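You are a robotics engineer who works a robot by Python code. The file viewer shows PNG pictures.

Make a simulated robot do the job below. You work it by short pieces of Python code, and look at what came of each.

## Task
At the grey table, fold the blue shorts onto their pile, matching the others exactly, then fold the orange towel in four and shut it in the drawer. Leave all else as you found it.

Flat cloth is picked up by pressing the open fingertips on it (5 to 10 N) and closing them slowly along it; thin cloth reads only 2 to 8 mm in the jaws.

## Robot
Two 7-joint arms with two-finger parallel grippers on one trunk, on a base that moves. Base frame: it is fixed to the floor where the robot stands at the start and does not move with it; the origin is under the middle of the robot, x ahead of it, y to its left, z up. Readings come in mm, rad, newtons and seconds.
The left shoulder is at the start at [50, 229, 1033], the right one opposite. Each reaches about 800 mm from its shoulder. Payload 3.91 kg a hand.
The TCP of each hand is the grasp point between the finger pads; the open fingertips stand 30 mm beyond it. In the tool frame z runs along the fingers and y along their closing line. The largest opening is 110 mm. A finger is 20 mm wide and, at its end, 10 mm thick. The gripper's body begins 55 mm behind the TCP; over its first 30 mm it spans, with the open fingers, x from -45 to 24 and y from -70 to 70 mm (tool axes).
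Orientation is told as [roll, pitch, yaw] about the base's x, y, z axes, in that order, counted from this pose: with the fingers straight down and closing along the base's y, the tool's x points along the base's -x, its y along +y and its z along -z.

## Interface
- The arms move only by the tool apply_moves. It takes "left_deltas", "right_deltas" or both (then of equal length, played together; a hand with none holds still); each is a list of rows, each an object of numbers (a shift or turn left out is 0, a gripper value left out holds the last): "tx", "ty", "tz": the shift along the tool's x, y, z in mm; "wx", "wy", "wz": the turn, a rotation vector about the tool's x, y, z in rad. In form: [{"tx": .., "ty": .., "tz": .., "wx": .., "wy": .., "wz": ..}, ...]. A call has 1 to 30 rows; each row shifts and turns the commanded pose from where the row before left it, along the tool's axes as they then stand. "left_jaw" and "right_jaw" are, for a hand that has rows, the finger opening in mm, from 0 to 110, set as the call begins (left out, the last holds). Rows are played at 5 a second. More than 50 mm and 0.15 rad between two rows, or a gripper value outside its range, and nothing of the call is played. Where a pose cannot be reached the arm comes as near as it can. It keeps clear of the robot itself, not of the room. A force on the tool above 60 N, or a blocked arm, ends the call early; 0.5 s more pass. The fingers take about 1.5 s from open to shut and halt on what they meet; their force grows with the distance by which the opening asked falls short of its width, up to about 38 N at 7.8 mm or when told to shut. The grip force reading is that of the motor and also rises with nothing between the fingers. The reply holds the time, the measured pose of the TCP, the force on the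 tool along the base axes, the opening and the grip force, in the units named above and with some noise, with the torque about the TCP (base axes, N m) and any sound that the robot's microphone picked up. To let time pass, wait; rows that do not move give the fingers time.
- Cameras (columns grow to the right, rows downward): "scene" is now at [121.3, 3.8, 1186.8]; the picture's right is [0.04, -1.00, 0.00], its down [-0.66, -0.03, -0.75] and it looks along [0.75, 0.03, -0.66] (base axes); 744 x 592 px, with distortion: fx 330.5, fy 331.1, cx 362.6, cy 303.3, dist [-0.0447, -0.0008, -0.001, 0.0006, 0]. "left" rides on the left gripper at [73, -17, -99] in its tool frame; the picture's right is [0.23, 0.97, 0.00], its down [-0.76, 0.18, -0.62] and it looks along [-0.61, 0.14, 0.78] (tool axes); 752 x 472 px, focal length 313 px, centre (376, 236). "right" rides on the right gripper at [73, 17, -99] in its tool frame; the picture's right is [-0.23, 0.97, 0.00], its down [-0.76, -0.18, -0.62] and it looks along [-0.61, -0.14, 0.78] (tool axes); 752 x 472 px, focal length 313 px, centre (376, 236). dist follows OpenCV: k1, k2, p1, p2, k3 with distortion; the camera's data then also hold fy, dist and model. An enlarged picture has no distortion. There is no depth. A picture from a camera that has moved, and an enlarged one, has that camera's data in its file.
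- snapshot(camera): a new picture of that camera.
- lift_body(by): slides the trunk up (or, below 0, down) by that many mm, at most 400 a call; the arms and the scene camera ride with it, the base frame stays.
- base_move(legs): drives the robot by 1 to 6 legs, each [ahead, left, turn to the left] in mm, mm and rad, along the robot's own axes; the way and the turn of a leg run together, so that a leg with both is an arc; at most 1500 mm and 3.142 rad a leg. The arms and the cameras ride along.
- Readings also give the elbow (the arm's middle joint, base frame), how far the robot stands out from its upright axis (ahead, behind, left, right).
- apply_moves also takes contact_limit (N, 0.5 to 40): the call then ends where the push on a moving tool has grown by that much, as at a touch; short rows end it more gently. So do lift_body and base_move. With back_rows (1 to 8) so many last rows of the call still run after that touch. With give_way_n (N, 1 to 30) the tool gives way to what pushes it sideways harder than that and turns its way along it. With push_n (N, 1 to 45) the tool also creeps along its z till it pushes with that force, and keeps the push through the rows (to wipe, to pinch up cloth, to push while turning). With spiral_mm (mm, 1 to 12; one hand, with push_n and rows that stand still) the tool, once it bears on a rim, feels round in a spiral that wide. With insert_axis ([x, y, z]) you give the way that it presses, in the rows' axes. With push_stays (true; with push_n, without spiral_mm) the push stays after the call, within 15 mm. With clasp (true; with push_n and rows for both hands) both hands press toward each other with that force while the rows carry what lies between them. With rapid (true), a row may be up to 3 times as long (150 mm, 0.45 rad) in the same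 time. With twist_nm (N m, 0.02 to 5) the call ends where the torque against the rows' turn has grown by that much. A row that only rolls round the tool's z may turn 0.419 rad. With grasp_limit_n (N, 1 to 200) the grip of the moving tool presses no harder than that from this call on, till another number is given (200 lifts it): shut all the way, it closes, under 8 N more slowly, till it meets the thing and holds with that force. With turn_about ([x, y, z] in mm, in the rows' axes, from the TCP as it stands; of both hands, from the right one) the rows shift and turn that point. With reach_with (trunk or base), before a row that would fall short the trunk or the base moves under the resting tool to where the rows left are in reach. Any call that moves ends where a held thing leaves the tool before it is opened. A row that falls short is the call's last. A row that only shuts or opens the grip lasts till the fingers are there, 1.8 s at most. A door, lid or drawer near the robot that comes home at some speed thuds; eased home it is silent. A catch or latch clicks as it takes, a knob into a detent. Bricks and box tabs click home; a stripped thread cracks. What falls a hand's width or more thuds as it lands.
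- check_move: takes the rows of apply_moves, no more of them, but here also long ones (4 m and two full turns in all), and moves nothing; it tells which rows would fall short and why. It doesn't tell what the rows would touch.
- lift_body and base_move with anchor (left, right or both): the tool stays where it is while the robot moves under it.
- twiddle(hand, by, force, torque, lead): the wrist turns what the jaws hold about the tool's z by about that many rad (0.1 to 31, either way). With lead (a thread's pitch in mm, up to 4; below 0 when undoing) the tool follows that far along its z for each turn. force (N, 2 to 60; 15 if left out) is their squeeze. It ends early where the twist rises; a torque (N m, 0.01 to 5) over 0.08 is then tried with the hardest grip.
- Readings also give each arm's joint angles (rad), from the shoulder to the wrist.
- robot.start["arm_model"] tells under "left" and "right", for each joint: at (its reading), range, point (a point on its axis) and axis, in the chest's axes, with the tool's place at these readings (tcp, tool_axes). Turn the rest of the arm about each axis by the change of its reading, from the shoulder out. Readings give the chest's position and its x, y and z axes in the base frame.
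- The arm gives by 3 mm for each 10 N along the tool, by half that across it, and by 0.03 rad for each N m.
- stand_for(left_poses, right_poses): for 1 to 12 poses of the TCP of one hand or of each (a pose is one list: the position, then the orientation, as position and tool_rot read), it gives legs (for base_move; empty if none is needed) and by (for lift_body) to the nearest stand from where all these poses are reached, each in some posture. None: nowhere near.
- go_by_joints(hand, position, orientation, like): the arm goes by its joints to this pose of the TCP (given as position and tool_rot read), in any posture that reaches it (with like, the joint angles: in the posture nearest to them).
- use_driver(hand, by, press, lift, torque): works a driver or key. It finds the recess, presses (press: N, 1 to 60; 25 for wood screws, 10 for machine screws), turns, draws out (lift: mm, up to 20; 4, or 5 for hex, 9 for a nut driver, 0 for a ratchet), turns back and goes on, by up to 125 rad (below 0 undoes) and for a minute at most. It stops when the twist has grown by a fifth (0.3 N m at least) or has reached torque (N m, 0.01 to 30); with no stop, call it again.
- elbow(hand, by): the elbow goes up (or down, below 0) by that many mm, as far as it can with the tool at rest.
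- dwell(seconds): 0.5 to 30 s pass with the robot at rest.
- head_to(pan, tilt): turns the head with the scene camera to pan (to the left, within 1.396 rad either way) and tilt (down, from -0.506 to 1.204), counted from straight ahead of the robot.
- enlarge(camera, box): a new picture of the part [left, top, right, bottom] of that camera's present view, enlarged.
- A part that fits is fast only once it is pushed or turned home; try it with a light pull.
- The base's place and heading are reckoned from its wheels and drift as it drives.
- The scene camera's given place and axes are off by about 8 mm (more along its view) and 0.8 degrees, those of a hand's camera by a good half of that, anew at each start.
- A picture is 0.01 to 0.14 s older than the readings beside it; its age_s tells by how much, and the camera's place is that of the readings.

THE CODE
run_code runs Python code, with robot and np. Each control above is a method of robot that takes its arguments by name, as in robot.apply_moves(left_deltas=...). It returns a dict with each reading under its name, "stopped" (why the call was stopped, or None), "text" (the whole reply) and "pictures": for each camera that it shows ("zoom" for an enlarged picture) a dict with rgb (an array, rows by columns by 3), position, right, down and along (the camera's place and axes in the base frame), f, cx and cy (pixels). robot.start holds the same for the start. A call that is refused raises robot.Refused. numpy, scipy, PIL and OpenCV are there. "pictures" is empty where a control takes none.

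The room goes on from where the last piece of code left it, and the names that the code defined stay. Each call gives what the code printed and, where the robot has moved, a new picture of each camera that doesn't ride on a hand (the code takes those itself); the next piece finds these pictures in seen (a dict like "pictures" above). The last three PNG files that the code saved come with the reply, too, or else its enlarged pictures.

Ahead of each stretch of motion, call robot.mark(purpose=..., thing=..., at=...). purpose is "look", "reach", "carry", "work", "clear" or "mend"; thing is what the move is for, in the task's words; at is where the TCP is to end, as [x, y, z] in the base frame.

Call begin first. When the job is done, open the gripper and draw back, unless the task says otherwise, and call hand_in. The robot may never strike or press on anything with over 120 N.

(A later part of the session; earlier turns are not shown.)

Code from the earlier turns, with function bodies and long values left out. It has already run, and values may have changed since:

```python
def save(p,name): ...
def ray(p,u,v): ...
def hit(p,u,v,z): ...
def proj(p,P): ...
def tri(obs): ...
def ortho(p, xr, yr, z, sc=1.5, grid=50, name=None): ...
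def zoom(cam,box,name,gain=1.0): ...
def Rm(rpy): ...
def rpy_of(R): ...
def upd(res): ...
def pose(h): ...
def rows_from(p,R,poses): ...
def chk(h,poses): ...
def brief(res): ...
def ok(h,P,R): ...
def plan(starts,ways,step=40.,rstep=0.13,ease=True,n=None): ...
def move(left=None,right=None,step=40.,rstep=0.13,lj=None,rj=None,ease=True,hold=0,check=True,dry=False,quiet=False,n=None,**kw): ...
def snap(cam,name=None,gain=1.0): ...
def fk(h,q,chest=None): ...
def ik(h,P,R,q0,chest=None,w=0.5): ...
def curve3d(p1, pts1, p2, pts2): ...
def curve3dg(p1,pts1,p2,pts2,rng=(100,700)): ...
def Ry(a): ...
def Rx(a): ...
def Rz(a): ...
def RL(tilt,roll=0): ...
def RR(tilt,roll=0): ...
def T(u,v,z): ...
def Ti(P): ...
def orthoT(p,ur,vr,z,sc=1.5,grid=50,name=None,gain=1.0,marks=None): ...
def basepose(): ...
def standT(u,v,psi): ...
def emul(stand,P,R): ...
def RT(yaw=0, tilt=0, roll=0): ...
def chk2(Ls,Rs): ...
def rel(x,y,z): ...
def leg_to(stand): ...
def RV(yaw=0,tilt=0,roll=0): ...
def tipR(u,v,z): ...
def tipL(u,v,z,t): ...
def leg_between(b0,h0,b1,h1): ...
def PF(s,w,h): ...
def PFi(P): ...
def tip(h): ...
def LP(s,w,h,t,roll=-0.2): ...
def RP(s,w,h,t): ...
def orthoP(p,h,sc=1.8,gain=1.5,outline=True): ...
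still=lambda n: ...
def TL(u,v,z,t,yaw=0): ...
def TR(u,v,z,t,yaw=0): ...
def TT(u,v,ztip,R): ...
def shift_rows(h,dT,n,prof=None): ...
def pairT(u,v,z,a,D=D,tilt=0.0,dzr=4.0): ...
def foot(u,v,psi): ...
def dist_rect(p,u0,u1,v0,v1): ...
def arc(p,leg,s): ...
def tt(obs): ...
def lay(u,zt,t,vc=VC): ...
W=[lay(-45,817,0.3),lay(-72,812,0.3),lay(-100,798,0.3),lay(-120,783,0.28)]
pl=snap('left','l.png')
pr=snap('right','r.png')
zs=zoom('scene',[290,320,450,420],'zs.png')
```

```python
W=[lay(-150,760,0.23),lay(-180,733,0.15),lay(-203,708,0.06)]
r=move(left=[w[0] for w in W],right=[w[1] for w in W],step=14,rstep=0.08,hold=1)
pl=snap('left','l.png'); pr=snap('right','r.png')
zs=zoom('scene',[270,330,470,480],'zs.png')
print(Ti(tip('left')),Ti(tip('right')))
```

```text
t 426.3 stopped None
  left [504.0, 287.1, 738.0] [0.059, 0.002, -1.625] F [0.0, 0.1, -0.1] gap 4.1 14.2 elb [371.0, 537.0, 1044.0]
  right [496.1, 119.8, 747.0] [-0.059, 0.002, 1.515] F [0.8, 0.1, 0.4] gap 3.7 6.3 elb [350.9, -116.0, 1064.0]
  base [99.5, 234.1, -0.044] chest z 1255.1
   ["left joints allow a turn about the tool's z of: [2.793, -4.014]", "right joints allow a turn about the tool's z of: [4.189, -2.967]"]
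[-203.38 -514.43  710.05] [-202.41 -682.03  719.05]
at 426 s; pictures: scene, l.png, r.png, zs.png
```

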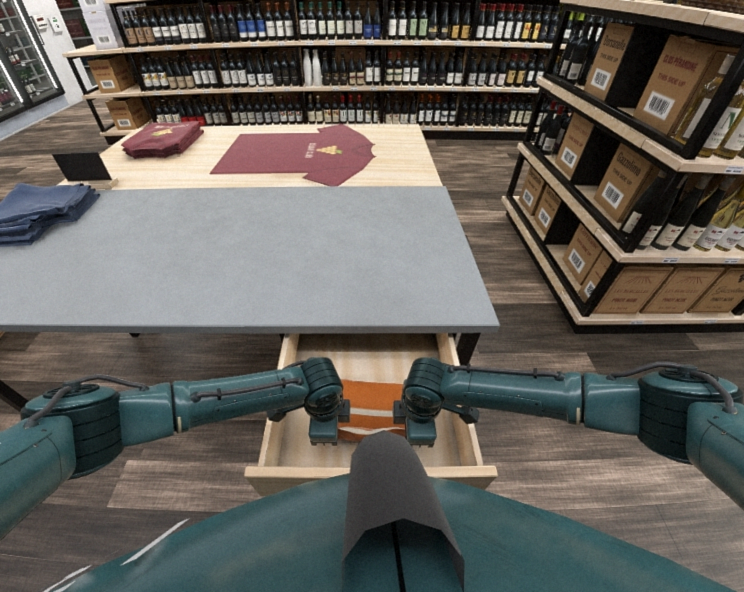

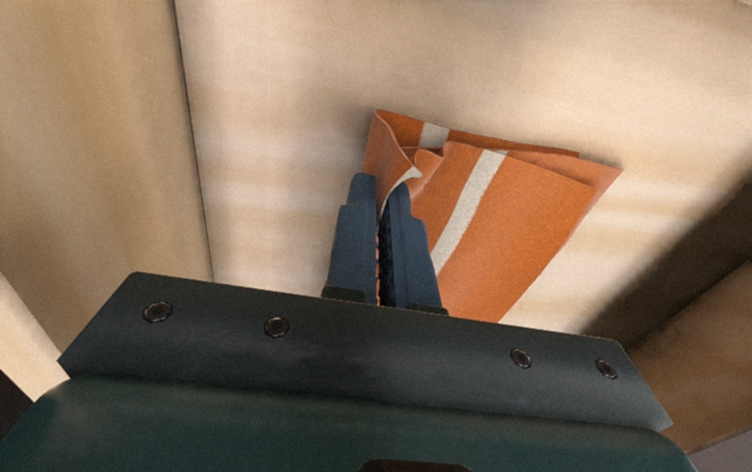

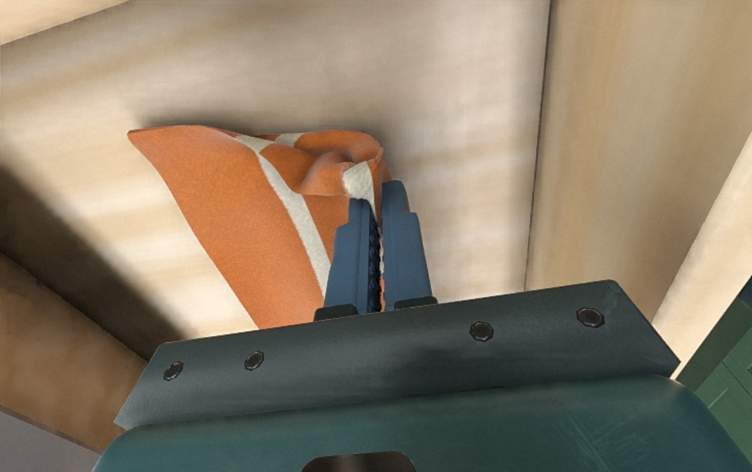

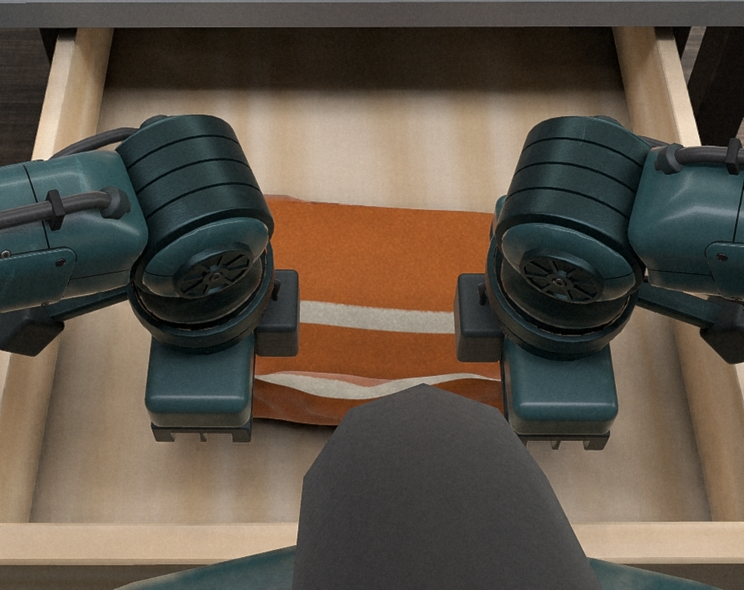

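```python
for zz in (670,676,682):
    print(zz,'floor/front L',Ti(hit(pl,176,5,zz)).round(0),Ti(hit(pl,213,280,zz)).round(0),' R',Ti(hit(pr,550,5,zz)).round(0),Ti(hit(pr,525,288,zz)).round(0))
for zz in (775,780,785):
    print(zz,'front top inner L',Ti(hit(pl,2,275,zz)).round(0),Ti(hit(pl,60,357,zz)).round(0),' R',Ti(hit(pr,749,137,zz)).round(0),Ti(hit(pr,651,326,zz)).round(0))
for nm,(a,b) in dict(top=(592,186),second=(623,168),low=(579,153),belly=(376,110)).items(): print(nm,Ti(hit(pl,a,b,680)).round(0))
print('R corner',Ti(hit(pr,128,133,684)).round(0))
zl=zoom('left',[340,90,640,260],'zl.png'); zr=zoom('right',[110,100,410,270],'zr.png')
```

```text
670 floor/front L [-297. -466.  670.] [-297. -635.  670.]  R [-290. -732.  670.] [-290. -543.  670.]
676 floor/front L [-295. -465.  676.] [-295. -628.  676.]  R [-287. -733.  676.] [-288. -550.  676.]
682 floor/front L [-292. -464.  682.] [-292. -621.  682.]  R [-285. -733.  682.] [-285. -557.  682.]
775 front top inner L [-304. -520.  775.] [-305. -559.  775.]  R [-295. -712.  775.] [-295. -642.  775.]
780 front top inner L [-298. -513.  780.] [-298. -550.  780.]  R [-291. -715.  780.] [-290. -650.  780.]
785 front top inner L [-292. -507.  785.] [-292. -540.  785.]  R [-286. -718.  785.] [-286. -658.  785.]
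top [ -71. -503.  680.]
second [ -60. -489.  680.]
low [ -92. -486.  680.]
belly [-207. -487.  680.]
R corner [ -68. -725.  684.]
at 426 s; pictures: zl.png, zr.png
```

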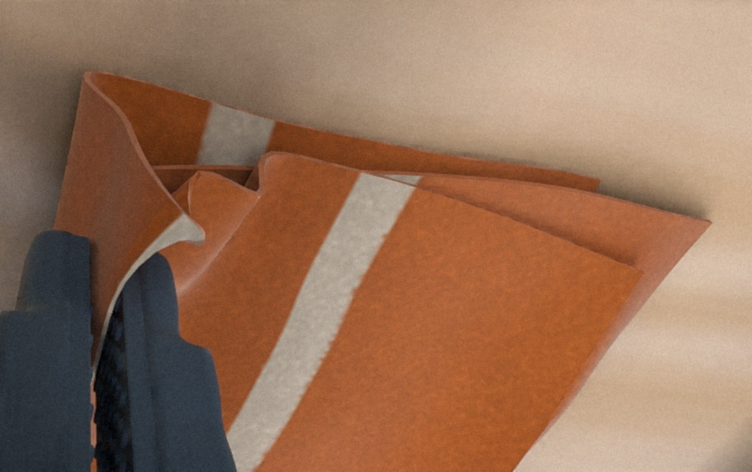

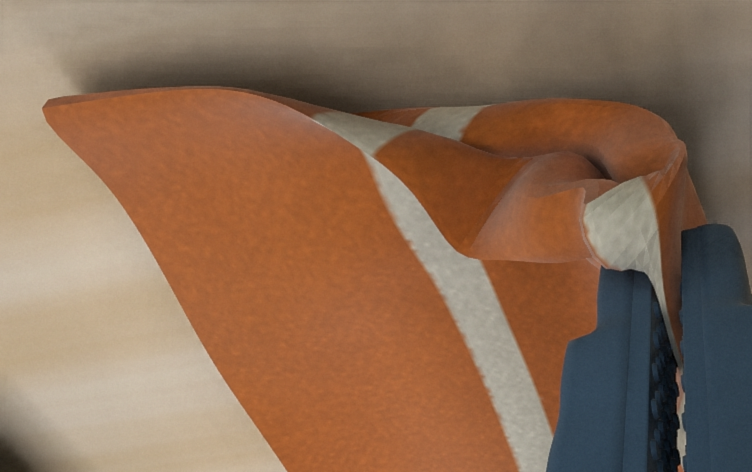

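```python
W=[lay(-224,709,0.04)]
r=move(left=[w[0] for w in W],right=[w[1] for w in W],step=9,quiet=True,ease=False)
robot.mark(purpose='clear',thing='orange towel',at=list(map(float,lay(-240,800,0.0)[0][0])))
W=[lay(-232,709,0.03),lay(-244,711,0.02),lay(-246,728,0.0)]
r=move(left=[w[0] for w in W],right=[w[1] for w in W],step=6,lj=18,rj=18,ease=False,grasp_limit_n=200,hold=1)
pl=snap('left','l.png'); pr=snap('right','r.png')
print(Ti(tip('left')),Ti(tip('right')))
```

```text
t 429.3 stopped None
  left [462.8, 289.9, 757.6] [0.002, 0.0, -1.627] F [-0.2, -0.1, -0.4] gap 17.8 0.1 elb [363.9, 557.1, 1045.0]
  right [454.1, 121.8, 765.8] [0.002, 0.0, 1.522] F [0.4, 0.3, 0.0] gap 17.8 0.1 elb [341.8, -134.0, 1065.9]
  base [99.5, 234.1, -0.044] chest z 1255.1
   ["left joints allow a turn about the tool's z of: [2.967, -4.014]", "right joints allow a turn about the tool's z of: [4.014, -2.967]"]
[-246.27 -513.87  729.6 ] [-246.16 -682.2   737.8 ]
at 429 s; pictures: scene, l.png, r.png
```

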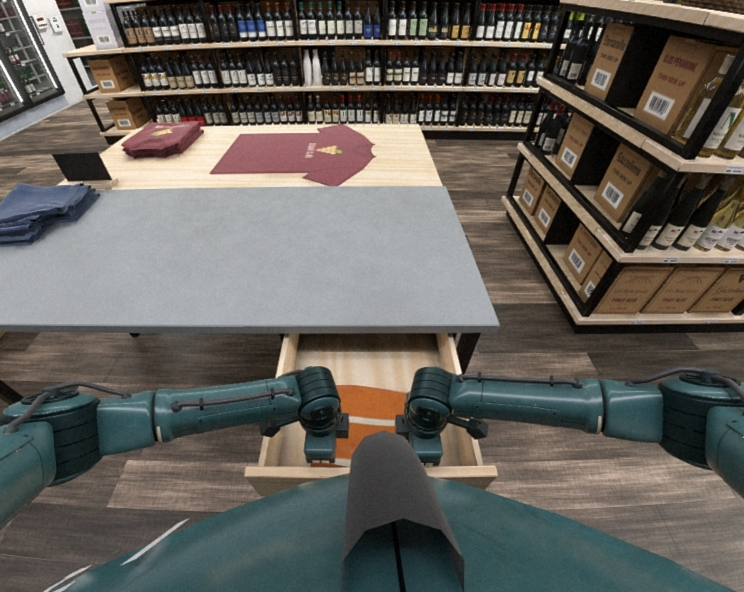

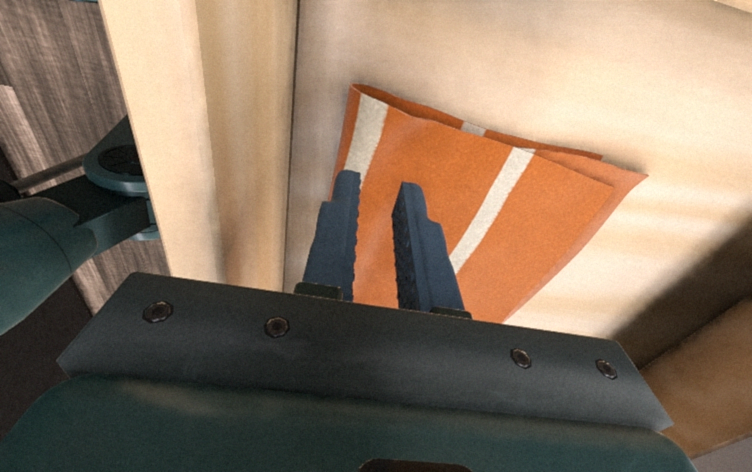

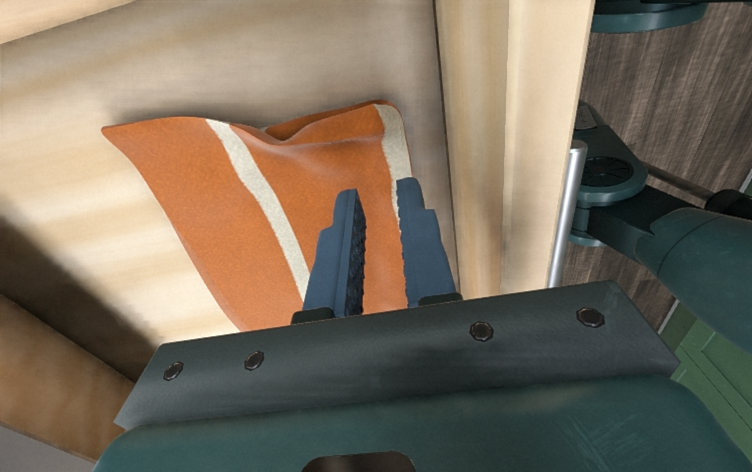

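```python
Ls=[TL(-244,-512,800,0),TL(-244,-490,860,0),TL(-250,-370,900,0)]
Rs=[TR(-244,-684,804,0),TR(-255,-700,835,0),TR(-290,-720,840,0)]
robot.mark(purpose='clear',thing='orange towel',at=list(map(float,Ls[-1][0])))
r=move(left=Ls,right=Rs,step=30,hold=1)
pl=snap('left','l.png'); pr=snap('right','r.png')
zs=zoom('scene',[270,340,470,480],'zs.png')
```

```text
t 431.9 stopped None
  left [466.0, 434.0, 930.6] [0.002, 0.0, -1.625] F [0.2, -0.1, -0.1] gap 17.8 0.1 elb [325.0, 697.9, 1147.2]
  right [408.4, 86.8, 874.4] [0.002, 0.0, 1.522] F [0.6, 0.1, 0.4] gap 17.8 0.1 elb [327.2, -199.1, 1112.8]
  base [99.5, 234.1, -0.044] chest z 1253.8
   ["left joints allow a turn about the tool's z of: [2.618, -3.84]", "right joints allow a turn about the tool's z of: [3.84, -3.142]"]
at 432 s; pictures: scene, l.png, r.png, zs.png
```

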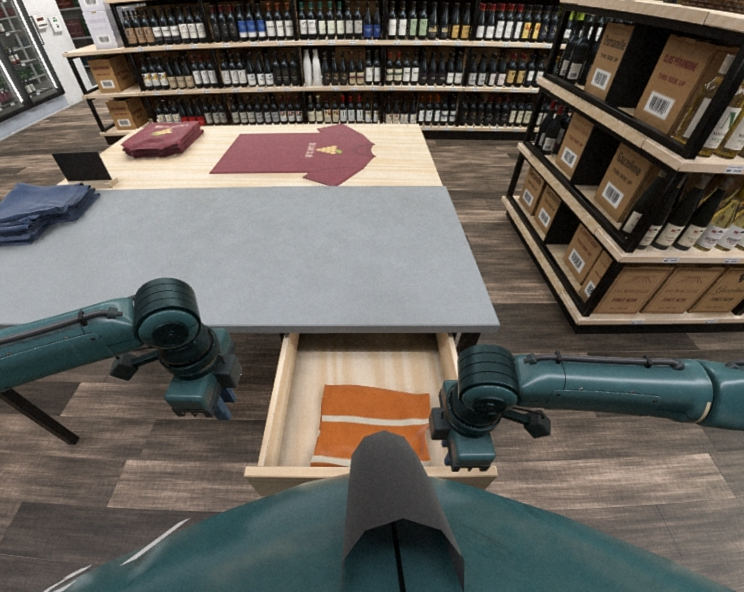

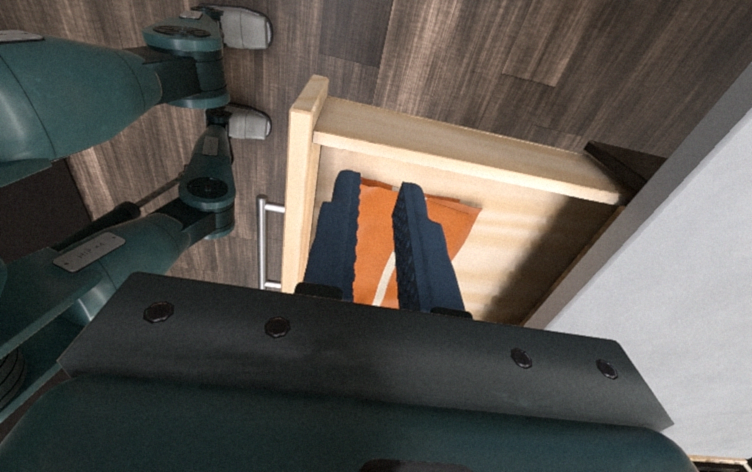

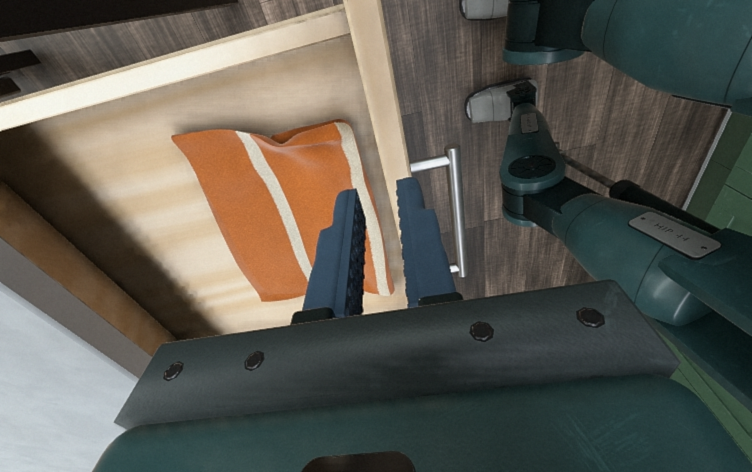

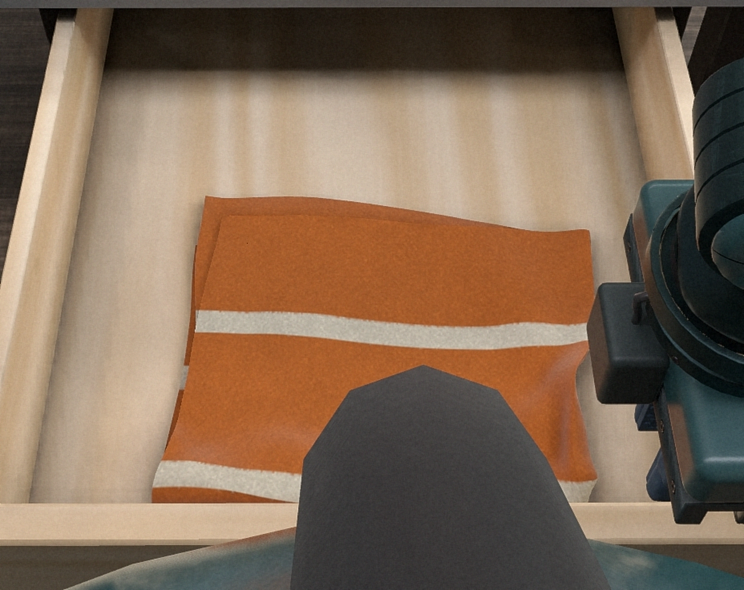

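```python
zr=zoom('right',[150,90,420,320],'zr.png')
o=orthoT(pr,(-320,0),(-800,-400),681,sc=2.2,name='o1.png')
o=orthoT(zs,(-320,0),(-800,-400),681,sc=2.2,name='o2.png')
```

```text
at 432 s; pictures: zr.png, o1.png, o2.png
```

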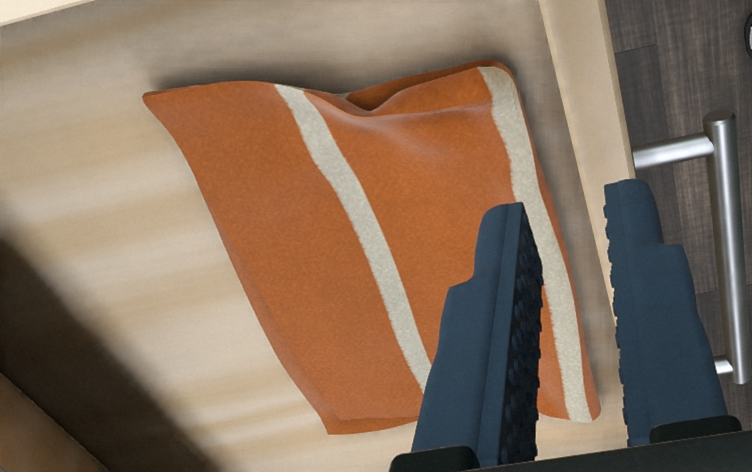

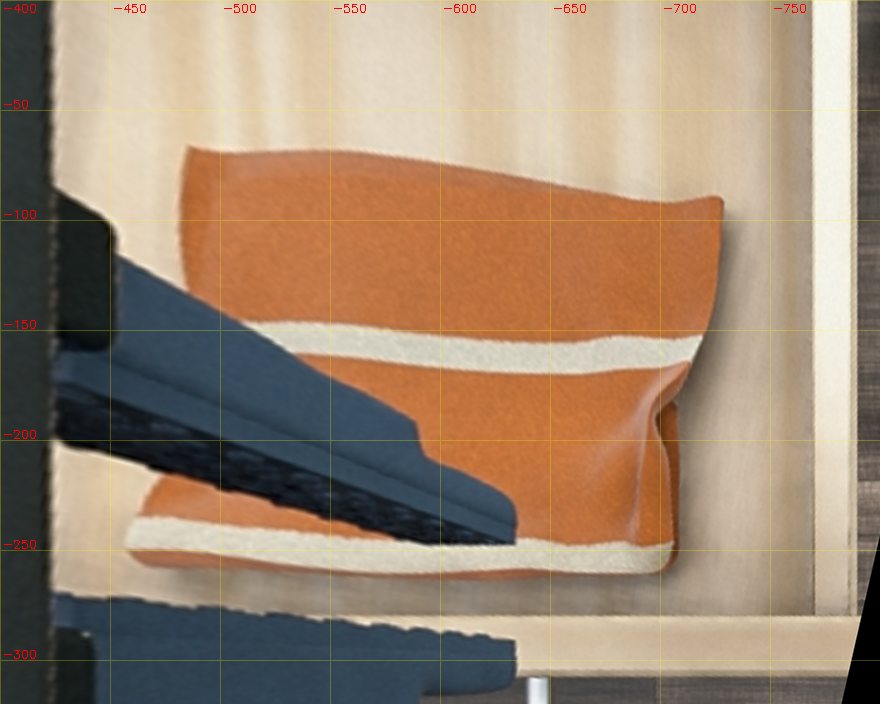

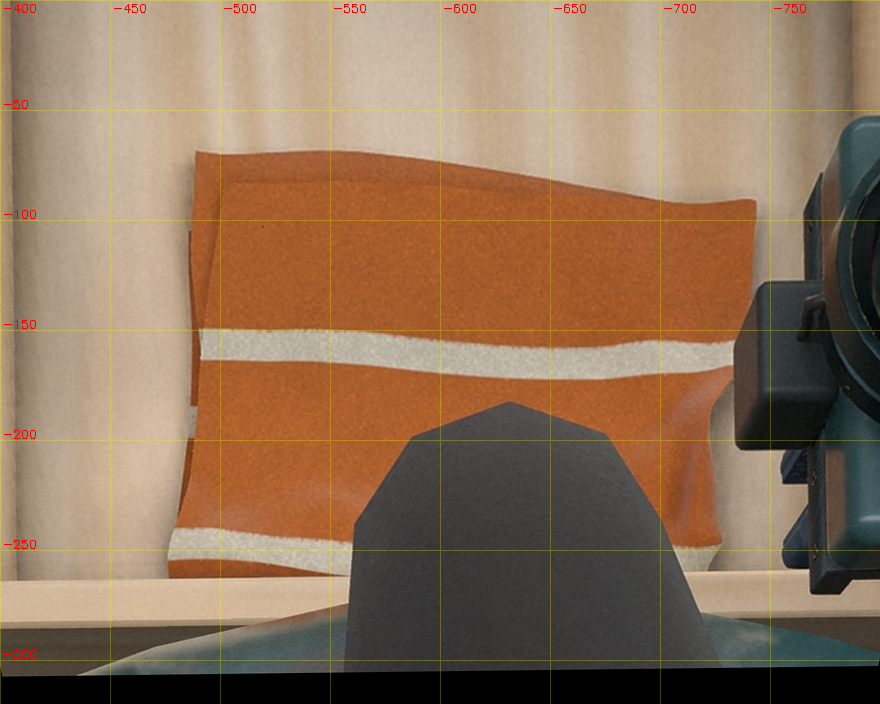

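```python
VP=-660
A=[TR(-325,-690,830,0.05),TR(-338,VP,795,0.12),TR(-336,VP,757,0.18)]
B=[TR(-300,VP,755,0.25),TR(-170,VP,753,0.48),TR(-32,VP,752,0.65)]
Lw=pose('left')
print(chk2([Lw]*7,A+B+[TR(8,VP,752,0.65)]))
robot.mark(purpose='reach',thing='drawer',at=list(map(float,A[-1][0])))
r=move(right=A,rj=0,step=22)
pr=snap('right','r.png')
```

```text
every row is in reach
t 434.0 stopped None
  left [465.8, 433.3, 930.1] [0.002, 0.0, -1.625] F [0.1, 0.1, -0.2] gap 17.8 0.1 elb [325.8, 698.1, 1147.0]
  right [360.3, 149.2, 789.9] [-0.18, -0.004, 1.513] F [0.4, 0.2, 0.2] gap 0.0 29.4 elb [320.0, -141.0, 1049.2]
  base [99.5, 234.1, -0.044] chest z 1254.0
   ["right joints allow a turn about the tool's z of: [3.316, -3.84]"]
at 434 s; pictures: scene, r.png
```

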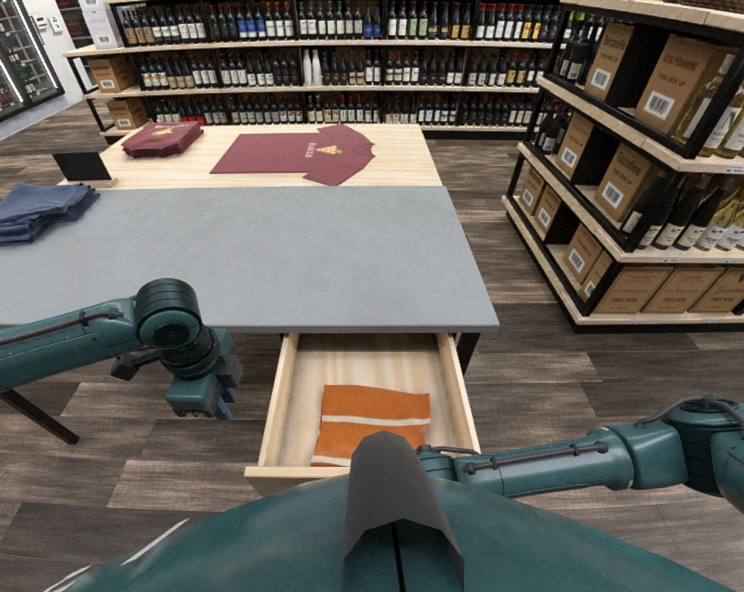

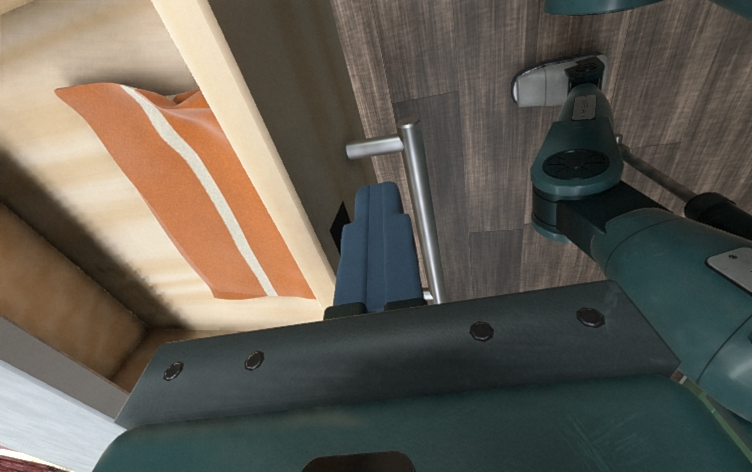

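```python
zr=zoom('right',[290,160,440,290],'zr.png',gain=1.6)
C=Ti(np.array(pr['position']))
for a,b in [(343,201),(330,232),(338,252),(352,150)]:
    Q=Ti(hit(pr,a,b,600)); s=(-306-C[0])/(Q[0]-C[0]); print((C+s*(Q-C)).round(0))
print(Ti(tip('right')))
```

```text
[-306. -642.  739.]
[-306. -641.  766.]
[-306. -627.  767.]
[-306. -655.  699.]
[-336.21 -659.72  762.35]
at 434 s; pictures: zr.png
```

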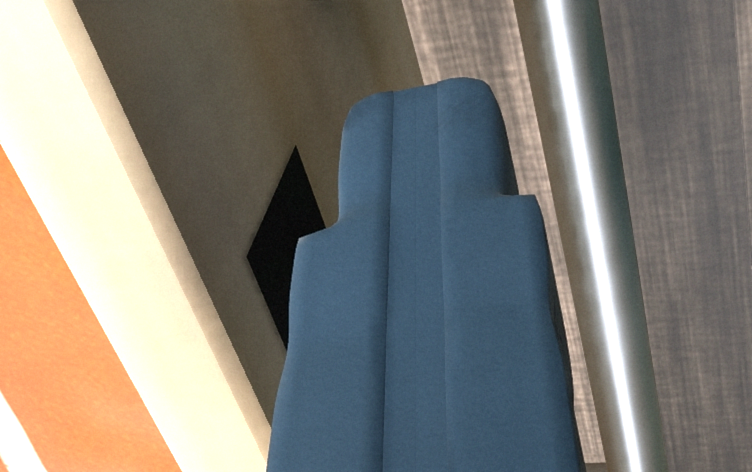

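```python
VP=-668
robot.mark(purpose='work',thing='drawer',at=list(map(float,TR(0,VP,750,0.65)[0])))
B=[TR(-318,VP,754,0.24),TR(-170,VP,751,0.48),TR(-30,VP,750,0.65)]
r=move(right=B,step=22,rstep=0.06)
print(Ti(tip('right')))
if r['stopped'] is None:
    r=move(right=[TR(14,VP,750,0.65)],step=4,ease=False,contact_limit=7)
    print(r['text'][:900]); print(Ti(tip('right')))
pr=snap('right','r.png'); pl=snap('left','l.png')
```

```text
t 437.5 stopped None
  left [465.9, 433.3, 930.1] [0.002, 0.0, -1.625] F [0.1, 0.2, -0.1] gap 17.8 0.2 elb [325.8, 698.1, 1147.0]
  right [651.9, 125.5, 779.0] [-0.646, -0.003, 1.522] F [-2.3, 0.7, -1.6] gap 0.0 29.3 elb [375.8, -79.1, 1073.8]
  base [99.5, 234.1, -0.044] chest z 1253.9
   ["right joints allow a turn about the tool's z of: [3.84, -3.491]"]
[ -31.92 -667.88  756.64]
t 440.0 stopped stopped in row 10 (right hand): the force on the tool changed by as much as was asked; the commanded pose now lies on the row's line, as far along as the tool got
  left [465.7, 433.3, 930.2] [0.002, 0.0, -1.625] F [0.0, 0.1, -0.1] gap 17.8 0.1 elb [325.8, 698.1, 1147.0]
  right [679.6, 124.6, 779.3] [-0.649, 0.005, 1.517] F [-1.7, -0.3, 0.8] gap 0.0 29.2 elb [386.0, -59.1, 1079.2]
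  base [99.5, 234.1, -0.044] chest z 1254.1
   ["right joints allow a turn about the tool's z of: [4.014, -3.316]", 'heard: thud', "stopped in row 10 (right hand): the force on the tool changed by as much as was asked; the commanded pose now lies on the row's line, as far along as the tool got"]
clock: 440.0
left_position: [465.7, 433.3, 930.2]
left_tool_rot: [0.002, 0.0, -1.625]
left_force: [0.0, 0.1, -0.1]
left_moment: [-0.01, -0.01, -0.01]
left_finger_gap: 17.8
left_gripper_force: 0.1
left_joint angles: [0.949, 0.967, -1.321, 2.1, 1.138, -1.51, -0.482]
left_elbow: [325.8, 698.1, 1147.0]
right_position: [679.6, 124.6, 779.3]
right_tool_rot: [-0.649, 0.005, 1.517]
right_force: [-1.7, -0.3, 0.8]
right_moment: [-0.04, 0.14, -0.04]
right_finger_gap: 0.0
right_gripper_force: 29.2
right_joint angles: [0.97, 0.229, -1.679, 1.019, 0.412, -0.813, -0.18]
right_elbow: [386.0, -59.1, 1079.2]
right joints allow a turn about the tool's z of: [4.014, -3.316]
trunk travel left (down, up): [-474.0, 29.0]
robot x, y, heading: [99.5, 234.1, -0.044]
stands out: [610.0, 300.0, 540.0, 350.0]
chest position: [96.5, 234.1, 1254.1]
chest axes: [[0.9991, -0.0427, 0.0002], [0.0427, 0.9991, 0.0], [-0.000
[  -4.15 -667.58  756.99]
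at 440 s; pictures: scene, r.png, l.png
```

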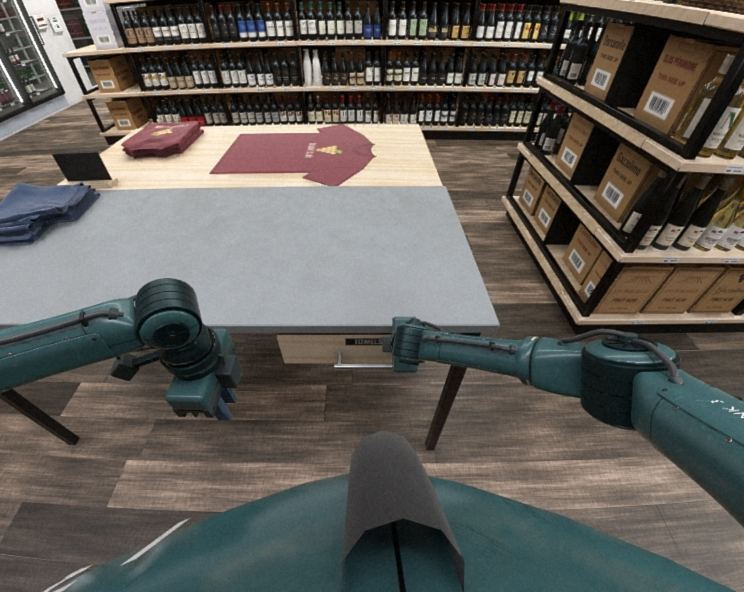

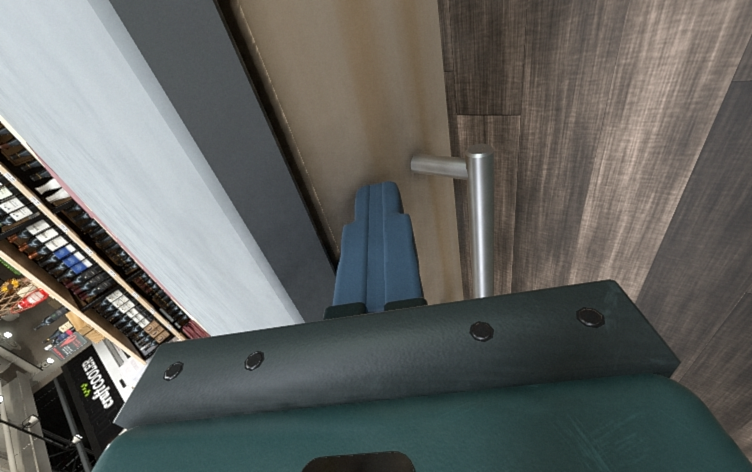

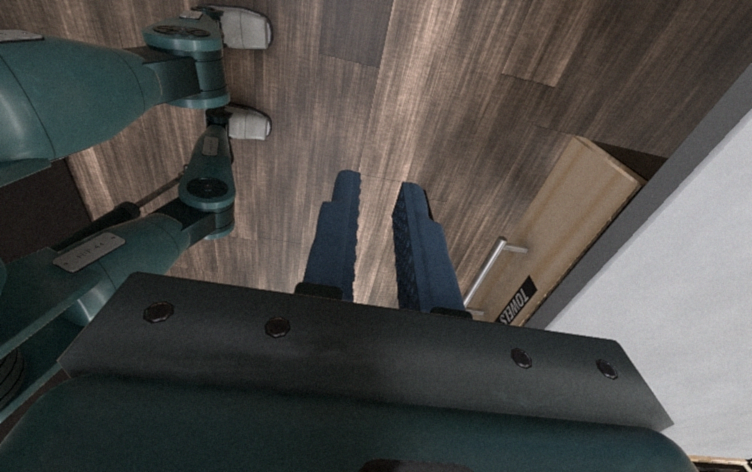

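```python
robot.mark(purpose='clear',thing='drawer',at=list(map(float,TR(-270,-800,930,0.1)[0])))
r=move(right=[TR(-50,VP,768,0.63)],step=25,ease=False,quiet=True)
r=move(left=[TL(-260,-372,912,0),TL(-275,-375,930,0)],right=[TR(-170,-735,860,0.35),TR(-270,-800,930,0.1)],lj=80,rj=80,step=35,hold=2)
ps=snap('scene')
zs=zoom('scene',[240,300,520,400],'zs.png')
zp=zoom('scene',[0,140,150,260],'zp.png')
pr=snap('right','r.png'); pl=snap('left')
print(Ti(tip('left')),Ti(tip('right')))
```

```text
t 443.4 stopped None
  left [442.2, 430.5, 960.3] [0.002, 0.0, -1.625] F [0.0, 0.1, -0.4] gap 80.3 0.1 elb [320.9, 705.7, 1157.1]
  right [420.6, 6.0, 964.0] [-0.103, -0.001, 1.522] F [0.3, 0.2, 0.2] gap 79.9 0.1 elb [281.0, -266.0, 1195.1]
  base [99.5, 234.1, -0.044] chest z 1254.7
   ["left joints allow a turn about the tool's z of: [2.618, -3.665]", "right joints allow a turn about the tool's z of: [3.316, -2.793]"]
[-274.29 -374.56  932.3 ] [-270.55 -799.57  936.15]
at 443 s; pictures: scene, zs.png, zp.png, r.png
```

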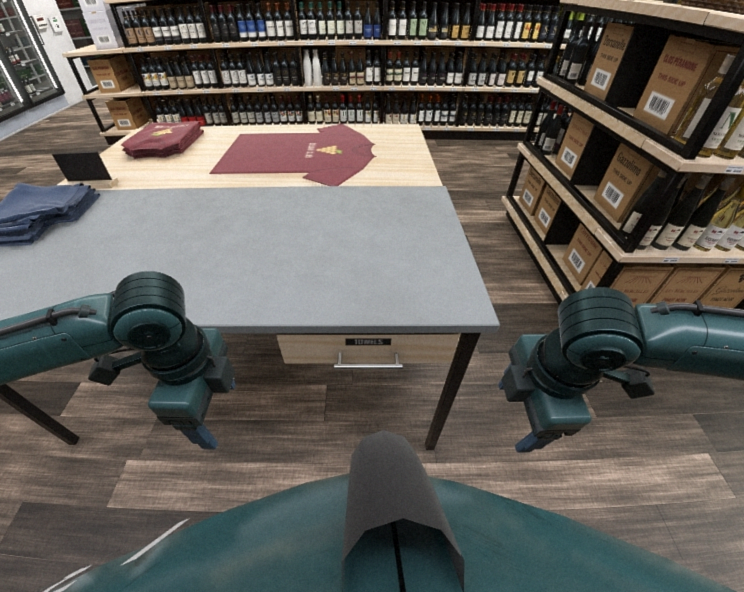

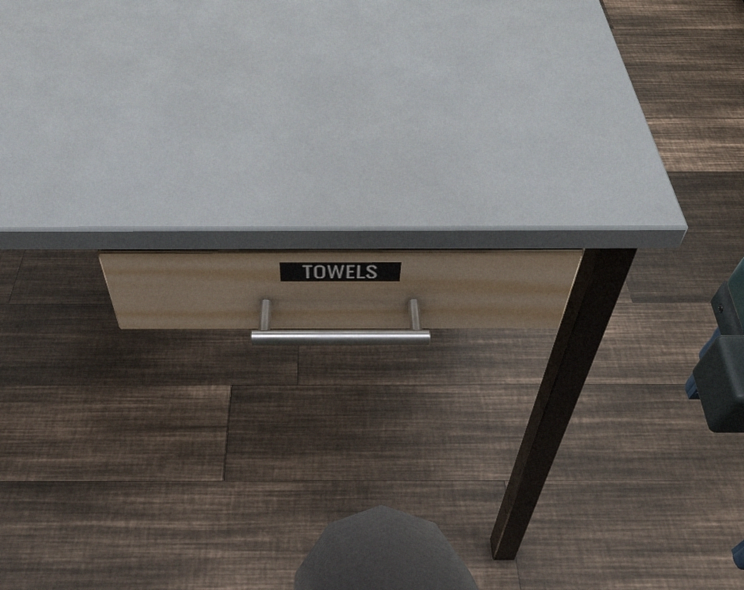

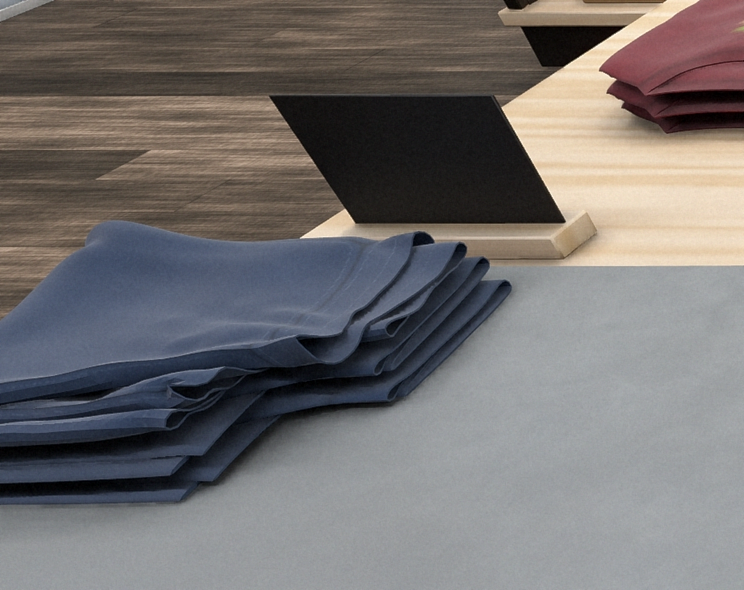

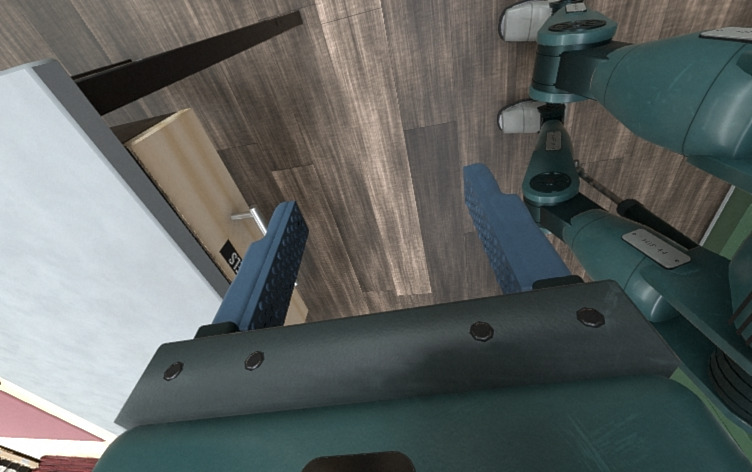

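```python
p0=robot.start['pictures']['scene']
o=orthoT(p0,(-150,150),(-900,-300),712.5,sc=1.5,name='o1.png',gain=1.3)
o=orthoT(zs,(-150,150),(-900,-300),712.5,sc=1.5,name='o2.png',gain=1.3)
print('handle',Ti(hit(zs,255,338,712.5)).round(0),Ti(hit(zs,428,337,712.5)).round(0),'table edge',Ti(hit(zs,255,228,819)).round(0),Ti(hit(zs,428,227,819)).round(0))
print('front top',Ti(hit(zs,105,253,783)).round(0),Ti(hit(zs,580,251,783)).round(0))
print(Ti(np.array(p0['position'])),Ti(np.array(zs['position'])))
```

```text
handle [ -39. -517.  712.] [ -36. -678.  712.] table edge [   5. -520.  819.] [   8. -673.  819.]
front top [   4. -381.  783.] [  12. -815.  783.]
[-572.19 -817.66 1186.8 ] [-491.65 -587.77 1401.4 ]
at 443 s; pictures: o1.png, o2.png
```

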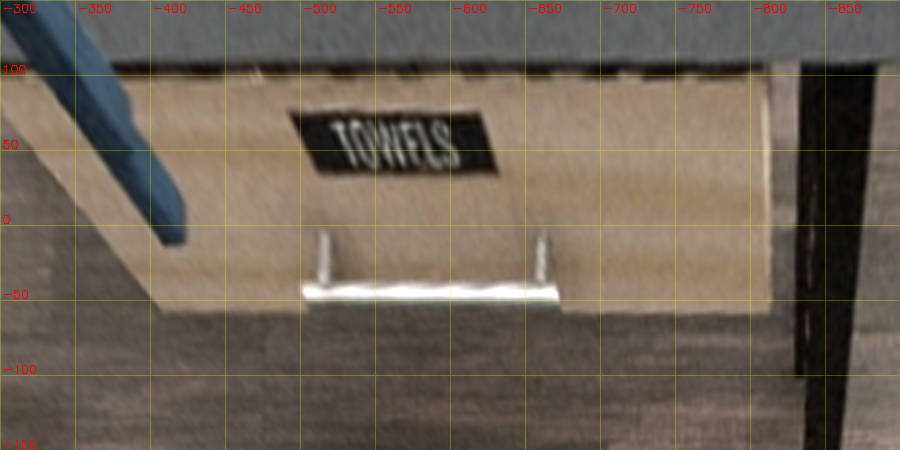

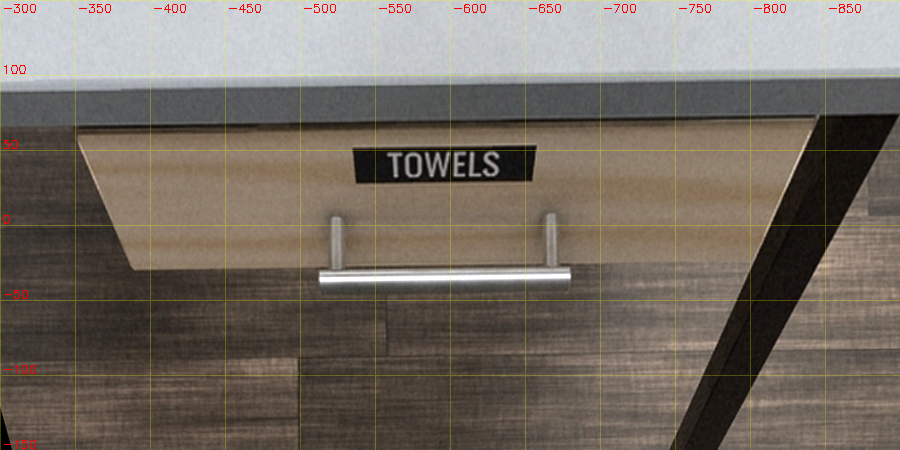

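Request:
hand_in()

```text
Handed in.
```

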